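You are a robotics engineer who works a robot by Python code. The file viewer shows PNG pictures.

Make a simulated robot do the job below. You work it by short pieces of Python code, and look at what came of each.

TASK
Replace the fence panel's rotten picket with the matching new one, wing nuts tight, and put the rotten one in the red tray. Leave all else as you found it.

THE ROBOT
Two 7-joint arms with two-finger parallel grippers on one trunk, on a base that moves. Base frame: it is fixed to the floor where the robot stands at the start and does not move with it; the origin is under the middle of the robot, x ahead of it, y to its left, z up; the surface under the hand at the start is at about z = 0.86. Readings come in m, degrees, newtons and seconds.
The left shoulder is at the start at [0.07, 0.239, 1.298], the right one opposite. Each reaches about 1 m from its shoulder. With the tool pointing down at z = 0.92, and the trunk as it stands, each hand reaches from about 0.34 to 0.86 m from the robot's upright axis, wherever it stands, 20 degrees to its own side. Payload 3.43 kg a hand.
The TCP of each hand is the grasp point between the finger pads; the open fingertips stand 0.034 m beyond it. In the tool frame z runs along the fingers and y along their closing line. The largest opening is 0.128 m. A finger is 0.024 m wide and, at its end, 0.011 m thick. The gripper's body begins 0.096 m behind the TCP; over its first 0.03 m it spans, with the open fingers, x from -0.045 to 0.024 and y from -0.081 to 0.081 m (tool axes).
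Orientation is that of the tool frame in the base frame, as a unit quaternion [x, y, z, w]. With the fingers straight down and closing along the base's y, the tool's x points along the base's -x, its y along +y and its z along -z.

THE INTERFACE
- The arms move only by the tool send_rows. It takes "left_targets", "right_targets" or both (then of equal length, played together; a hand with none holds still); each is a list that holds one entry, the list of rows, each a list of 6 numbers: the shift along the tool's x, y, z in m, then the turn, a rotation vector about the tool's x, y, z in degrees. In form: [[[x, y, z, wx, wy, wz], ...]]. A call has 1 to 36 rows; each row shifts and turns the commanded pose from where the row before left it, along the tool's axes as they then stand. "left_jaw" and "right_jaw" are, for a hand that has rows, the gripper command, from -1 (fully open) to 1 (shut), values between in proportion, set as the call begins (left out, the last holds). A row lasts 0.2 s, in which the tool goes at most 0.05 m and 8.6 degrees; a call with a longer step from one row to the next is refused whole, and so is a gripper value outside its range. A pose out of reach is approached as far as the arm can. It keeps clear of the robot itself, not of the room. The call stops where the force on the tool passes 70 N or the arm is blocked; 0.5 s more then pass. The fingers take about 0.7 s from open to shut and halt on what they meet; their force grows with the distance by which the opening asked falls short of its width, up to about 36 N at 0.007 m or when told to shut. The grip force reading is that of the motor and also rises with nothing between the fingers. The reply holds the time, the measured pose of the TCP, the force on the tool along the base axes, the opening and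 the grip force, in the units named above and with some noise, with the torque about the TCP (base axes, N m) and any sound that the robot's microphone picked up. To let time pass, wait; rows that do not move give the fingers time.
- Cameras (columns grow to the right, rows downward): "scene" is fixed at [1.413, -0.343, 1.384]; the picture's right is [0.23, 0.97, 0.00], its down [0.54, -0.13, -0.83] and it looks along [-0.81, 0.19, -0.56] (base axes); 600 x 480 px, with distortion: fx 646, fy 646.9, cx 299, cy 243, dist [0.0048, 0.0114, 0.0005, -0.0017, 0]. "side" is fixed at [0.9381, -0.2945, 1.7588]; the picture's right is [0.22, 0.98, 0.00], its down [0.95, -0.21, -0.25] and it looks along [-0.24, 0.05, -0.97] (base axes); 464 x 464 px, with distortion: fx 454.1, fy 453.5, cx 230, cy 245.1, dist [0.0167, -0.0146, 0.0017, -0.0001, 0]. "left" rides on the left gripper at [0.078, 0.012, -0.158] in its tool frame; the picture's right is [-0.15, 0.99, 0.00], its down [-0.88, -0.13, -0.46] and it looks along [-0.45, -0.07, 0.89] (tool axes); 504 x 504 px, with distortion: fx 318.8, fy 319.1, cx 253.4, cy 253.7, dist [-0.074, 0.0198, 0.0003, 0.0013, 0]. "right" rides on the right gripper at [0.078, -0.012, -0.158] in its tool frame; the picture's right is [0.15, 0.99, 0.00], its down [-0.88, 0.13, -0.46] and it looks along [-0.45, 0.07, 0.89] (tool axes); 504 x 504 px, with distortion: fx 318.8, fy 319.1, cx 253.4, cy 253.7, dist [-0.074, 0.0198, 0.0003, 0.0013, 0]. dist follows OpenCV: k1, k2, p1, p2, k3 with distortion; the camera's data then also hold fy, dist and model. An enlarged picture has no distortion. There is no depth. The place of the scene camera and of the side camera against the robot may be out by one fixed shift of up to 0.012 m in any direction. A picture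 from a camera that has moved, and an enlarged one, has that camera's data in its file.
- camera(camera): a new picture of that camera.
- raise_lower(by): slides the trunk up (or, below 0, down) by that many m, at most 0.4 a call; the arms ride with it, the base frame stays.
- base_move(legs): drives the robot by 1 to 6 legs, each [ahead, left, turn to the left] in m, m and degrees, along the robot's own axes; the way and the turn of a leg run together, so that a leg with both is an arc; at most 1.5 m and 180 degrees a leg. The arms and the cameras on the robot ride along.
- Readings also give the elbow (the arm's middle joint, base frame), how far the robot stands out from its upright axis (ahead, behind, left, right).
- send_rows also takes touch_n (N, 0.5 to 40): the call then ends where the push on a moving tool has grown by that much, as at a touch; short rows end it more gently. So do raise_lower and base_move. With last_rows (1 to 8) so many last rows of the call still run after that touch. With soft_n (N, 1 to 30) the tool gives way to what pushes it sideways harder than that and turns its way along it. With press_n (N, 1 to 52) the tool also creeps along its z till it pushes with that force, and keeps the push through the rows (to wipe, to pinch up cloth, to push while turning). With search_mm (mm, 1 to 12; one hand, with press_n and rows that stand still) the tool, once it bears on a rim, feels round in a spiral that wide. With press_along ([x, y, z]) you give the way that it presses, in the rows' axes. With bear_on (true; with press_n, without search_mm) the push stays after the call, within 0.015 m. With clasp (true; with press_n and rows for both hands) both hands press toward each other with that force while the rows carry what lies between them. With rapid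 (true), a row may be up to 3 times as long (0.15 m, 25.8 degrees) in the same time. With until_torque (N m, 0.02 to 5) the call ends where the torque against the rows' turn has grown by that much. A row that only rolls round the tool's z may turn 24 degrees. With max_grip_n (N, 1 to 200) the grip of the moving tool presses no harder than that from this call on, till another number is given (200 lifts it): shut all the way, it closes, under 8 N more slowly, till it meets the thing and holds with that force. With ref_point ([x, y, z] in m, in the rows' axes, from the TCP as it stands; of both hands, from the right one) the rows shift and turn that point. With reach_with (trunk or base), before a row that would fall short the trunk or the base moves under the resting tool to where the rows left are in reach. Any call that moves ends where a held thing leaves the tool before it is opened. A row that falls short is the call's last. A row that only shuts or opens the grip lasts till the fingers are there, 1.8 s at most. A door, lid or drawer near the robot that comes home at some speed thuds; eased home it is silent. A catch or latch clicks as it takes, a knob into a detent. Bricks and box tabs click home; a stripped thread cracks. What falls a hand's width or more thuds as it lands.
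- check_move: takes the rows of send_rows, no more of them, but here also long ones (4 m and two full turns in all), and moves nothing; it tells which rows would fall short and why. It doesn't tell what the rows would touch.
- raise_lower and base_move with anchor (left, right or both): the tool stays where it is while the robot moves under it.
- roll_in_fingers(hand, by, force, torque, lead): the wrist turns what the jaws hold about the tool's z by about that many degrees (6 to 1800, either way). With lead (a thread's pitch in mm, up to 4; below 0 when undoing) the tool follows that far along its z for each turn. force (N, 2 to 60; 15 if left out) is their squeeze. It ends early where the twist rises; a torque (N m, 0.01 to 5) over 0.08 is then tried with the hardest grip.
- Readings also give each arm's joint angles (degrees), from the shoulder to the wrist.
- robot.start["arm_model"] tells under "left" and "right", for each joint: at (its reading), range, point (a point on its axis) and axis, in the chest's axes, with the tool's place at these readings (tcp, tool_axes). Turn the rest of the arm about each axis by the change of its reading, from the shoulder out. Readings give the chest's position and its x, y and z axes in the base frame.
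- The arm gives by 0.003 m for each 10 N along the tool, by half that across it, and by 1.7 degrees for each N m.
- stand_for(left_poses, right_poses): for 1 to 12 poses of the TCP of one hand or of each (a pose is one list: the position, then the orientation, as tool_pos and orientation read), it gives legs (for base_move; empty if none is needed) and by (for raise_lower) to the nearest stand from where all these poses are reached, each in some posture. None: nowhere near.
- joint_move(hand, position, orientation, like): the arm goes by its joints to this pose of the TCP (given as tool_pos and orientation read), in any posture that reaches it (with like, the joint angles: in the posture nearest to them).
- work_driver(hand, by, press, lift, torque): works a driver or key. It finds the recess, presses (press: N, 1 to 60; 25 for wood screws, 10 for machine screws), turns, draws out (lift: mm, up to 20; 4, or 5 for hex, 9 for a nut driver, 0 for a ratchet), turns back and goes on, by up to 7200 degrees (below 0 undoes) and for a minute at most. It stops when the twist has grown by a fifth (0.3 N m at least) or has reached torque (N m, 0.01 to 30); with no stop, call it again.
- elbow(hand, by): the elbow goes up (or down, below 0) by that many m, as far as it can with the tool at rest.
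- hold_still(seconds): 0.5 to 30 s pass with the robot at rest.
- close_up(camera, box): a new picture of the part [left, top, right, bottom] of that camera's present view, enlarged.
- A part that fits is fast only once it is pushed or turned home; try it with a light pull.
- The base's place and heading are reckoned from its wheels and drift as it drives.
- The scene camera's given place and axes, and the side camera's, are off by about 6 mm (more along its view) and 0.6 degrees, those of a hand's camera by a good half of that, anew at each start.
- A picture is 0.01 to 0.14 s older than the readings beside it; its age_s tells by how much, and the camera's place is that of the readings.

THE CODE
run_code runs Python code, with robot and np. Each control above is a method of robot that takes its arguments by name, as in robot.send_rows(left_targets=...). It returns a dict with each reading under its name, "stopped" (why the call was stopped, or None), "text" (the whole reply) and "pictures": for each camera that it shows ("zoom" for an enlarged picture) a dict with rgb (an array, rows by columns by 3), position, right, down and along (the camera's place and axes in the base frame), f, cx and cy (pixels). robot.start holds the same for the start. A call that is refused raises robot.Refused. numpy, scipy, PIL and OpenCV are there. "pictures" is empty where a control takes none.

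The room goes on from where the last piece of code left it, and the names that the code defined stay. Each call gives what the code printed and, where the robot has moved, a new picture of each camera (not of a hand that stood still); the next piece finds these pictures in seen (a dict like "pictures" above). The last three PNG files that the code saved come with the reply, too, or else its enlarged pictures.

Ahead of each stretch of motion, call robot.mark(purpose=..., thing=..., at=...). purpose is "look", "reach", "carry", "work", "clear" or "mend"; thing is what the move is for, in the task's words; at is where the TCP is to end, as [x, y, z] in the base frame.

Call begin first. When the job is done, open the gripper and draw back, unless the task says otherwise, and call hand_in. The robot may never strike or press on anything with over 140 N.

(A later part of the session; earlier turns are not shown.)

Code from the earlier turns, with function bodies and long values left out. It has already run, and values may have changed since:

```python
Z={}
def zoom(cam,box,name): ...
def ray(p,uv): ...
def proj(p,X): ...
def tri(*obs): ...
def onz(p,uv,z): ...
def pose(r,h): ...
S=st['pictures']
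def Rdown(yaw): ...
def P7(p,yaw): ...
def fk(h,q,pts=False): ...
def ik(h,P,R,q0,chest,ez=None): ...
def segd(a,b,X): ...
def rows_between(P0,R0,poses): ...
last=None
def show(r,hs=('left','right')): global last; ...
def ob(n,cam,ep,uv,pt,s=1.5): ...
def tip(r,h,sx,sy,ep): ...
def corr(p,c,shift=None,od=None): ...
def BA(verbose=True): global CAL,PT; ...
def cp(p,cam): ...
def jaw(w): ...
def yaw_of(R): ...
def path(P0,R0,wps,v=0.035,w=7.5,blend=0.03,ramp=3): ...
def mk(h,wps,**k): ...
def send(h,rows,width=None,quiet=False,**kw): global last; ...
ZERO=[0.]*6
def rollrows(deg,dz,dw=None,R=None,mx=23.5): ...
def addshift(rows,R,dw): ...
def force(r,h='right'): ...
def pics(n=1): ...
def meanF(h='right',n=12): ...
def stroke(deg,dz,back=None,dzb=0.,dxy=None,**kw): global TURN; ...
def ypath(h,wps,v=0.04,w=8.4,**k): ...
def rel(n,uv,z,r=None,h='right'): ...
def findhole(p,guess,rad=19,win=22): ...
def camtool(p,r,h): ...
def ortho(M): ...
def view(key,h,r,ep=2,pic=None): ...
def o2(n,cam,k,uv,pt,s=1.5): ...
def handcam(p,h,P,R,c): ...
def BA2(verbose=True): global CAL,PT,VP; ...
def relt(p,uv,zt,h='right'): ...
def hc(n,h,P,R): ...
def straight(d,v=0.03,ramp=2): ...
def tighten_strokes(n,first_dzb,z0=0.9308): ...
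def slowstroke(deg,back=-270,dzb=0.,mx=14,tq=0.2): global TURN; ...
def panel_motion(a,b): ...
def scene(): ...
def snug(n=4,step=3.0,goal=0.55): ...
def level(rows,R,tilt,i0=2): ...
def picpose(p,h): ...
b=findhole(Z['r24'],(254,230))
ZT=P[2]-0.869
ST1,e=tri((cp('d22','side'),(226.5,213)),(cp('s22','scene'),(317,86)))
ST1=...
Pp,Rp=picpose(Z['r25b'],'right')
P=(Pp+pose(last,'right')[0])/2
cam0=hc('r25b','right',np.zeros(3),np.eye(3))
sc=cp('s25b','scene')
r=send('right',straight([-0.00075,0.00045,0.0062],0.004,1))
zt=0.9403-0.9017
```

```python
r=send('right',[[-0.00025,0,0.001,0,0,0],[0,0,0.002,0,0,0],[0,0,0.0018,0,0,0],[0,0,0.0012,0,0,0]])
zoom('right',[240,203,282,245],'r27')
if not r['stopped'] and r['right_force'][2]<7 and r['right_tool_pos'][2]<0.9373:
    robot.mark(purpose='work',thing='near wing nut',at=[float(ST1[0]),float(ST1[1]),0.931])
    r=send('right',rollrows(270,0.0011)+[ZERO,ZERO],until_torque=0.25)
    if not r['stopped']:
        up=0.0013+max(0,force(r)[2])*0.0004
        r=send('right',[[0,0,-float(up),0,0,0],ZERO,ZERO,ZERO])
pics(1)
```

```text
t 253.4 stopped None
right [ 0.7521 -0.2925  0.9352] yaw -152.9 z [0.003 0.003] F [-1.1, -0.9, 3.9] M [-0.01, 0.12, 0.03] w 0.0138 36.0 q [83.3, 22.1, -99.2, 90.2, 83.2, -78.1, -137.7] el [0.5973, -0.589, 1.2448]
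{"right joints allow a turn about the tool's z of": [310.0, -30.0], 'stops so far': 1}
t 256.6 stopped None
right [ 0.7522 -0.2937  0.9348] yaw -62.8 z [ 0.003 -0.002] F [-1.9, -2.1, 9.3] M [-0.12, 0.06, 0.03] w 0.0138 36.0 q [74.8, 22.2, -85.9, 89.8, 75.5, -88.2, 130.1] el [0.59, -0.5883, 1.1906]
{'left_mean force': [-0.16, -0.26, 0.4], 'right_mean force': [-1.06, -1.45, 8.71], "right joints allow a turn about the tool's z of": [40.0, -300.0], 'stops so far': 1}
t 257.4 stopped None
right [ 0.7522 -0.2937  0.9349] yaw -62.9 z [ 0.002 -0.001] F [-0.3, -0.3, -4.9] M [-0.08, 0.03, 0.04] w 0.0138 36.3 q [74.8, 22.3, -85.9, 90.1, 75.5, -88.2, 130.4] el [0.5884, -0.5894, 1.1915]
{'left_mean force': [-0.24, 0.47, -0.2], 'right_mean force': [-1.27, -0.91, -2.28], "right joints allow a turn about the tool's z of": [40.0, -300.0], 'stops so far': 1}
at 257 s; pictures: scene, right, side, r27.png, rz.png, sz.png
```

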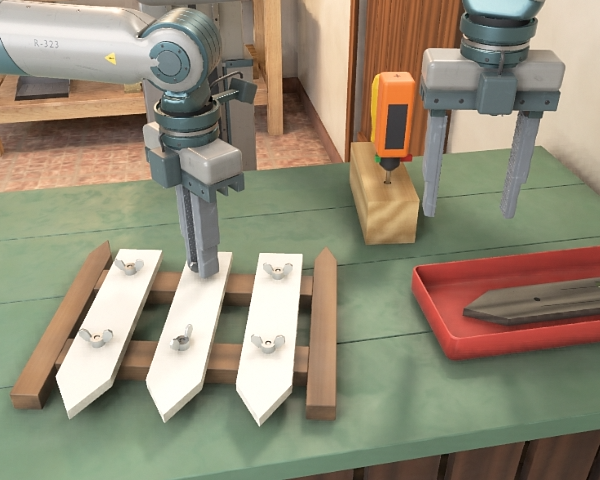

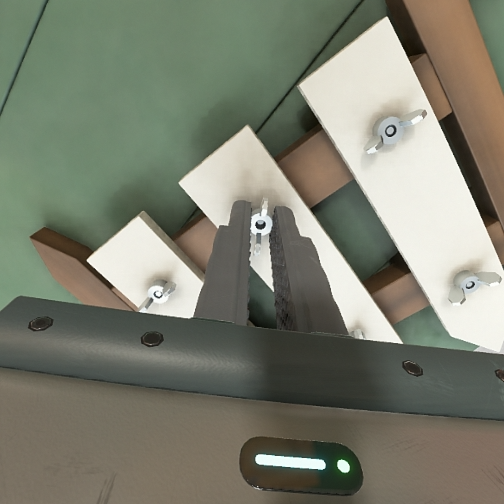

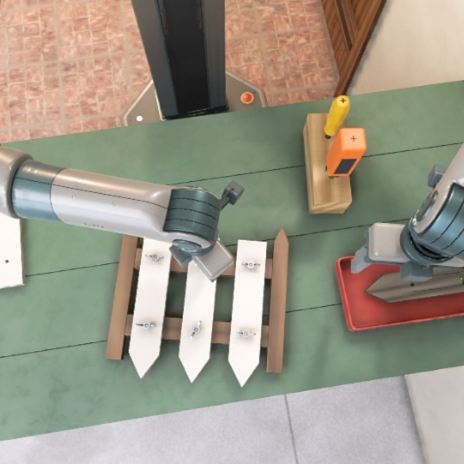

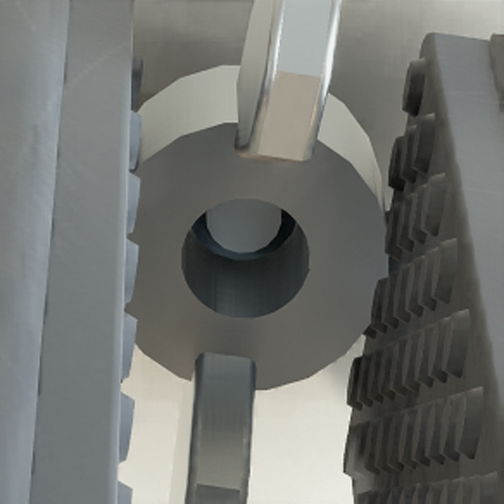

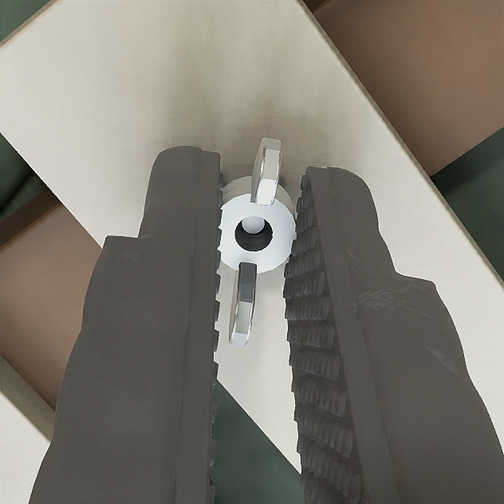

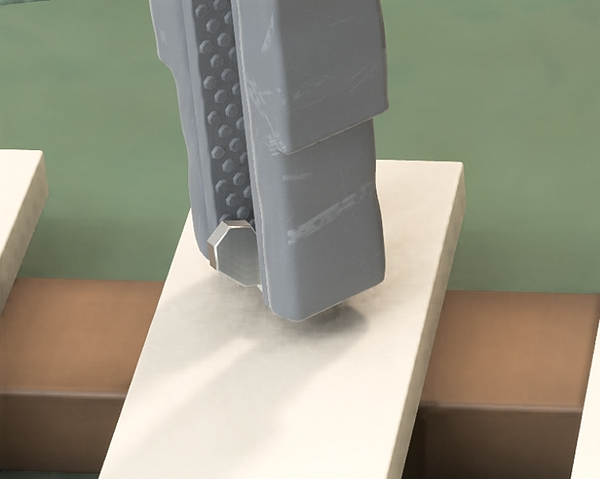

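```python
TURN=1530
for i in range(5):
    zt=0.931+TURN/360*0.001
    dzb=-0.0012 if i==0 else float(np.clip(0.4*(zt-last['right_tool_pos'][2]),-0.001,0.001))
    r=stroke(270,-0.0007,dzb=dzb,until_torque=0.2)
    w=r['right_grip_width']
    if r['stopped'] or not (abs(w-0.035)<0.001 or abs(w-0.0138)<0.001) or np.abs(force(r)).max()>8: break
pics(1)
```

```text
turn 1260 t 261.9/265.6 open [0.7513, -0.2919, 0.9354] end [0.7518, -0.2925, 0.936] F [0.21 1.18 2.51] M [0.0, -0.02, 0.02] w 0.0349 j7 -137.4 130.3 el 1.1909 {}
turn 990 t 269.4/273.1 open [0.7521, -0.2926, 0.9356] end [0.7517, -0.2926, 0.934] F [0.01 0.8  2.42] M [0.03, -0.01, 0.05] w 0.0137 j7 -137.6 130.0 el 1.1938 {}
turn 720 t 276.8/280.5 open [0.7511, -0.2935, 0.9341] end [0.752, -0.2927, 0.9336] F [-1.24 -1.25  0.37] M [0.01, -0.02, 0.01] w 0.0349 j7 -137.6 130.3 el 1.1899 {}
turn 450 t 284.2/287.9 open [0.7524, -0.2925, 0.9336] end [0.7519, -0.2922, 0.9332] F [-1.09 -1.91  3.23] M [-0.04, 0.0, 0.04] w 0.0138 j7 -137.7 130.2 el 1.1917 {}
turn 180 t 291.6/295.4 open [0.7522, -0.2913, 0.9322] end [0.7528, -0.2922, 0.9302] F [0.42 1.42 2.06] M [-0.01, 0.01, 0.01] w 0.0348 j7 -137.8 130.3 el 1.19 {}
at 295 s; pictures: scene, right, side, rz.png, sz.png
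```

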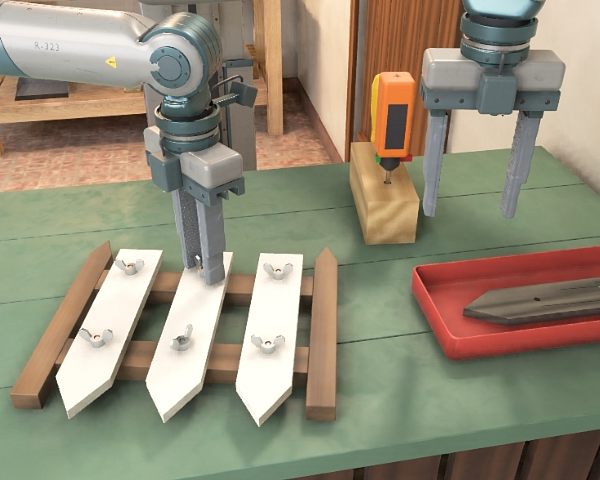

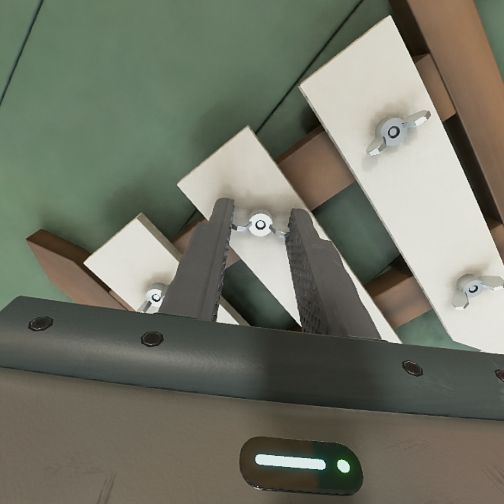

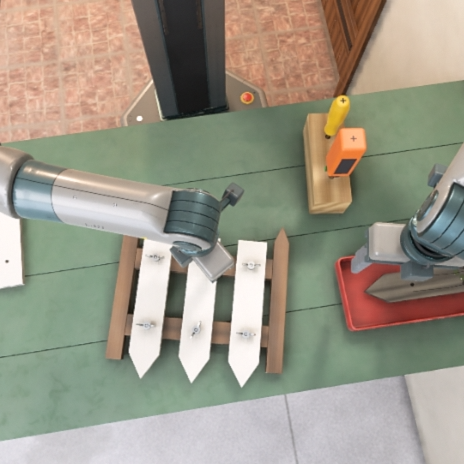

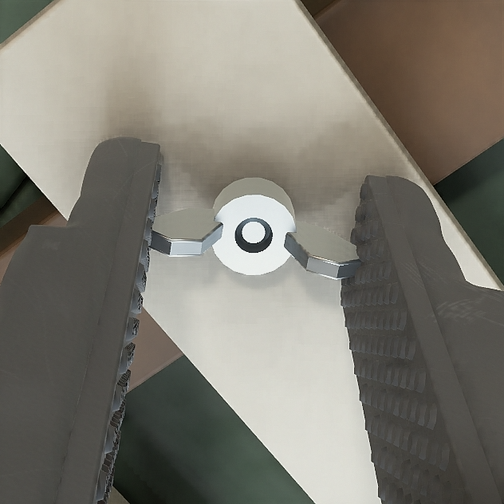

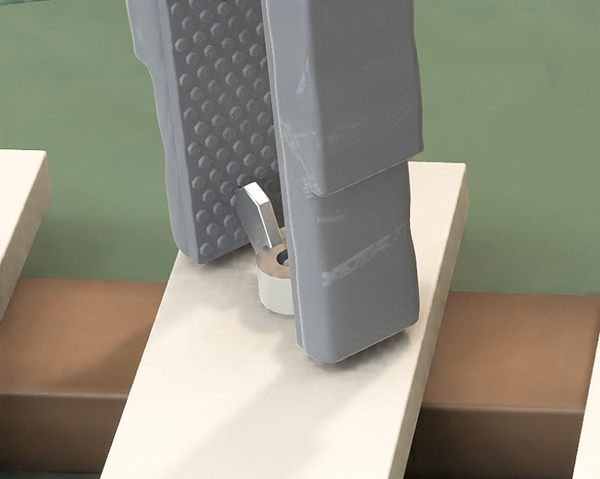

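```python
F=force(last);P,R=pose(last,'right');c=np.clip(F[:2]*0.00008,-.0004,.0004)
r=send('right',[ZERO]+addshift(rollrows(-270,0),R,[c[0],c[1],0.0002]),width=0.046,quiet=True)
a=scene()
angs=[14,23,23,23,23,20,16,12,9,7]+[4.2]*24
r=send('right',[ZERO]+[[0,0,x/360*0.0008,0,0,x] for x in angs],width=0,until_torque=0.46)
print(panel_motion(a,scene()));pics(1)
```

```text
t 306.8 stopped stopped in row 29 (right hand): the torque grew by the amount asked; the commanded pose is now the measured one
right [ 0.752  -0.2925  0.9302] yaw -33.0 z [-0.002  0.007] F [0.0, 0.9, -0.4] M [0.03, -0.01, -0.2] w 0.0132 36.0 q [76.3, 22.5, -89.0, 89.7, 77.2, -85.4, 100.7] el [0.5907, -0.592, 1.2004]
{"right joints allow a turn about the tool's z of": [70.0, -270.0], 'stops so far': 1, 'stopped in row 29 (right hand)': 'the torque grew by the amount asked; the commanded pose is now the measured one'}
(-1.48, [[-2.9, -2.8], [1.5, -4.7], [3.0, -1.2]])
at 307 s; pictures: scene, right, side, rz.png, sz.png
```

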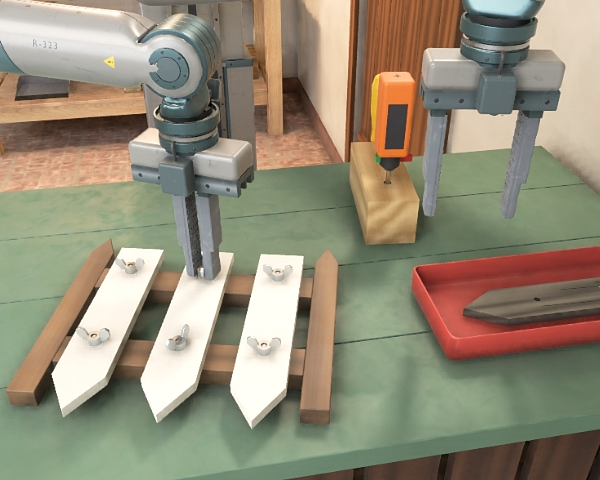

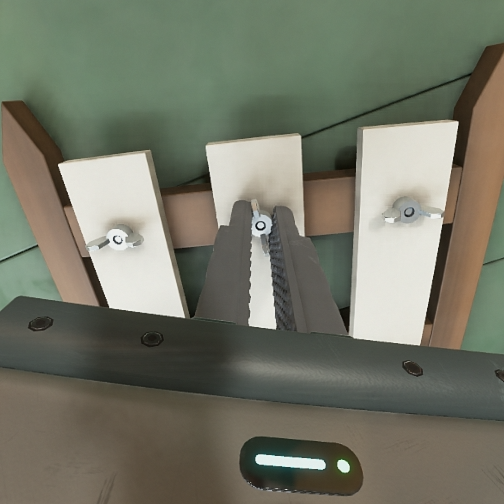

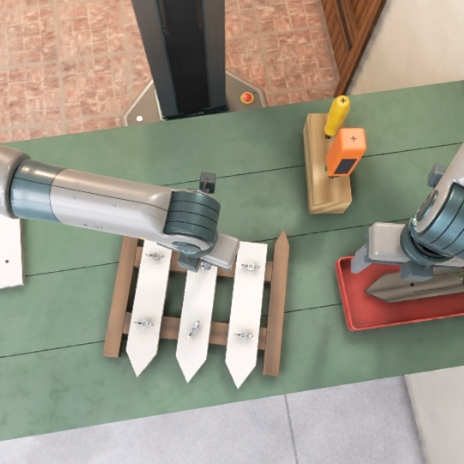

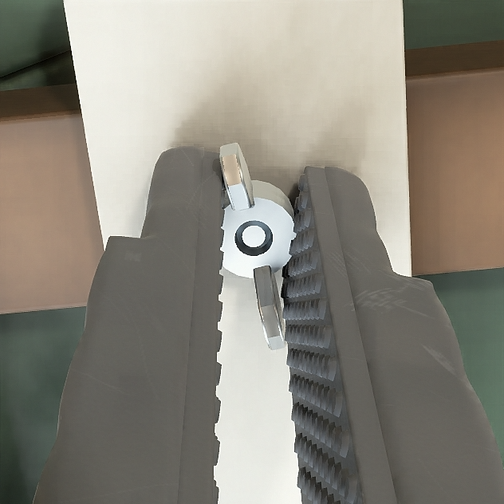

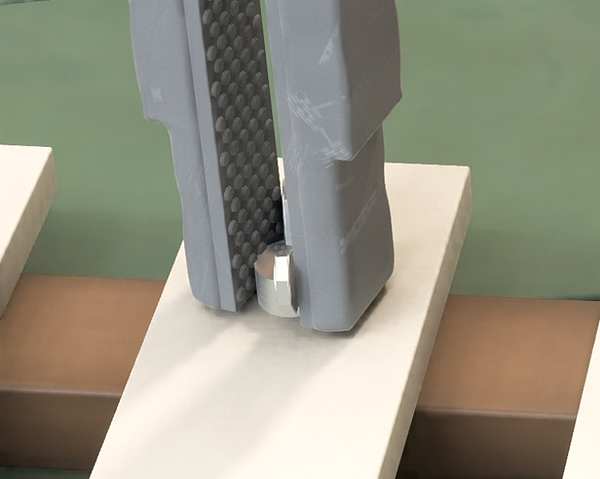

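```python
r=snug(n=1,step=3.2)
if r['right_moment'][2]>0.35:
    robot.mark(purpose='clear',thing='near wing nut',at=[0.7,-0.52,1.06])
    r=send('right',[ZERO],width=0.05,quiet=True)
    P,R=pose(r,'right')
    r=send('right',ypath('right',[(P+[0,0,0.07],0,0.03),([0.7,-0.52,1.06],25)]))
zoom('scene',[120,230,320,430],'fin_s');zoom('side',[95,205,300,410],'fin_d');zoom('scene',[145,245,270,360],'fin_n')
```

```text
-34.4 [0.09, -0.12, 0.3] [1.9, -0.7, 0.1] 0.0132 (-0.37, [[-1.3, 0.4], [-0.2, -0.0], [0.0, 0.6]]) {'stops so far': 1}
at 308 s; pictures: scene, side, fin_s.png, fin_d.png, fin_n.png
```

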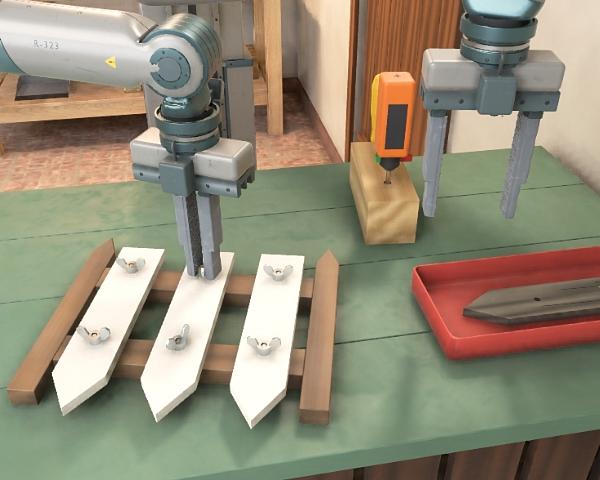

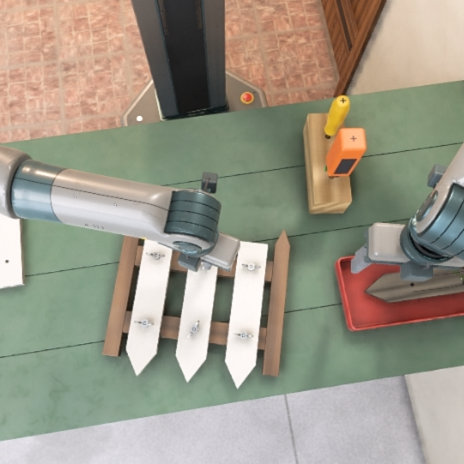

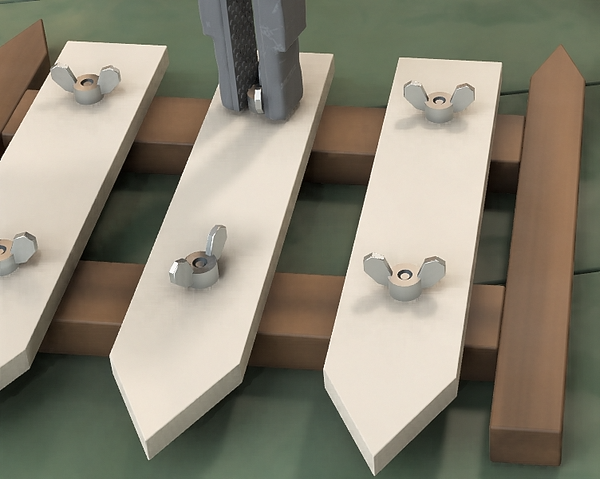

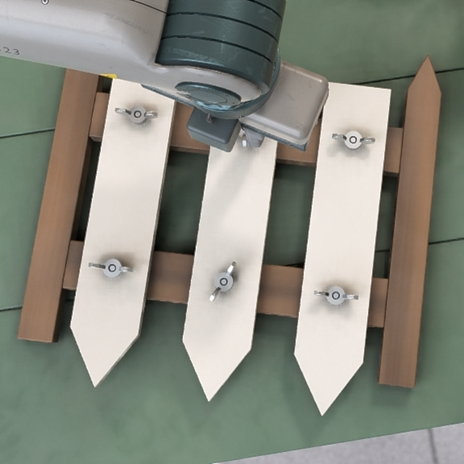

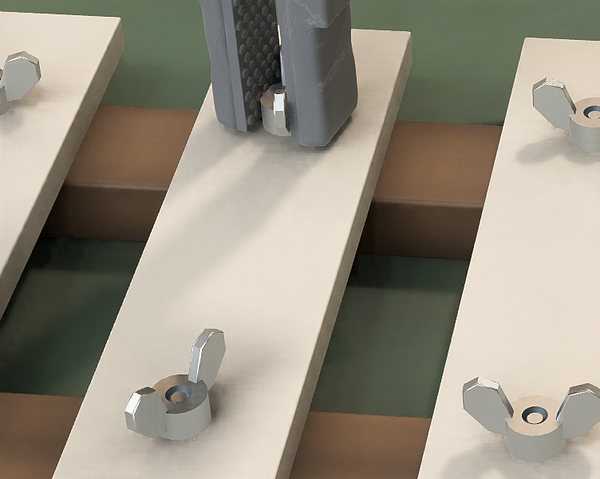

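```python
robot.mark(purpose='clear',thing='near wing nut',at=[0.7,-0.52,1.06])
r=send('right',[ZERO],width=0.05,quiet=True)
P,R=pose(r,'right')
r=send('right',ypath('right',[(P+[0,0,0.07],0,0.03),([0.7,-0.52,1.06],0)]));show(r)
zoom('scene',[120,230,320,430],'fin_s');zoom('left',[180,0,504,324],'fin_t');zoom('scene',[145,245,270,360],'fin_n')
print(panel_motion(S['scene'],scene()))
```

```text
t 311.6 stopped None
right [ 0.6991 -0.5227  1.0583] yaw -35.4 z [0.002 0.006] F [1.5, -0.4, -0.1] M [-0.04, 0.0, 0.0] w 0.05 0.1 q [84.3, 52.7, -82.2, 108.4, 87.8, -93.9, 90.9] el [0.4746, -0.7795, 1.2732]
{"right joints allow a turn about the tool's z of": [80.0, -260.0], 'stops so far': 1}
t 311.6 stopped None
left [ 0.8489 -0.0016  1.0306] yaw -16.8 z [0.002 0.002] F [-0.4, 0.5, -0.4] M [0.0, 0.0, -0.01] w 0.0753 0.0 q [101.6, 27.4, -116.9, 74.2, 106.2, -72.4, 25.1] el [0.5802, 0.1921, 1.3656]
right [ 0.6991 -0.5227  1.0583] yaw -35.4 z [0.002 0.006] F [1.5, -0.4, -0.1] M [-0.04, 0.0, 0.0] w 0.05 0.1 q [84.3, 52.7, -82.2, 108.4, 87.8, -93.9, 90.9] el [0.4746, -0.7795, 1.2732]
{"right joints allow a turn about the tool's z of": [80.0, -260.0], 'stops so far': 1}
(-1.21, [[-3.4, -2.9], [0.2, -4.5], [1.1, -1.8]])
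at 312 s; pictures: scene, right, side, fin_s.png, fin_t.png, fin_n.png
```

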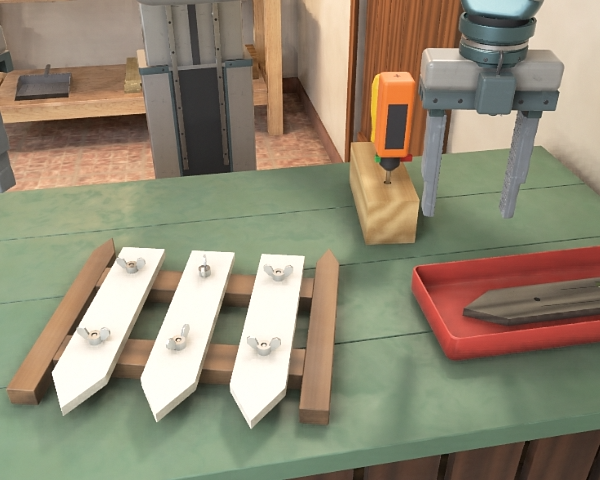

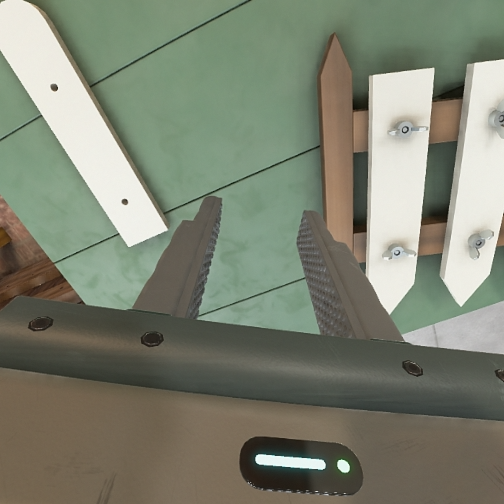

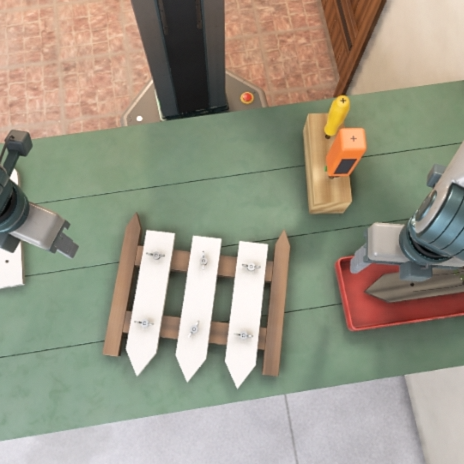

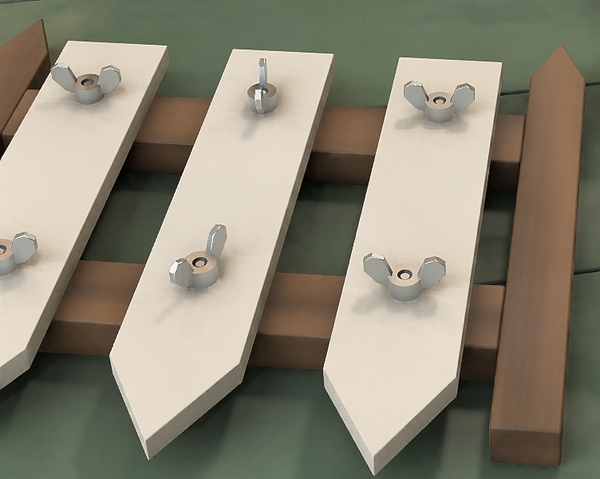

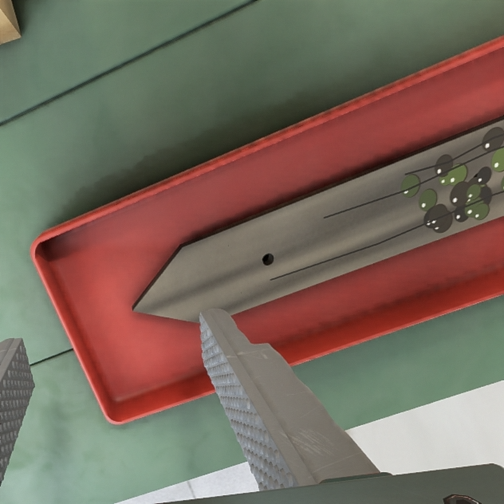

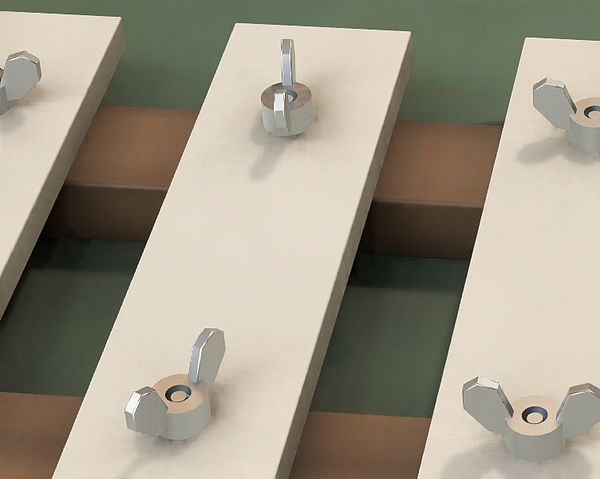

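Request:
hand_in()

```text
Handed in.
```

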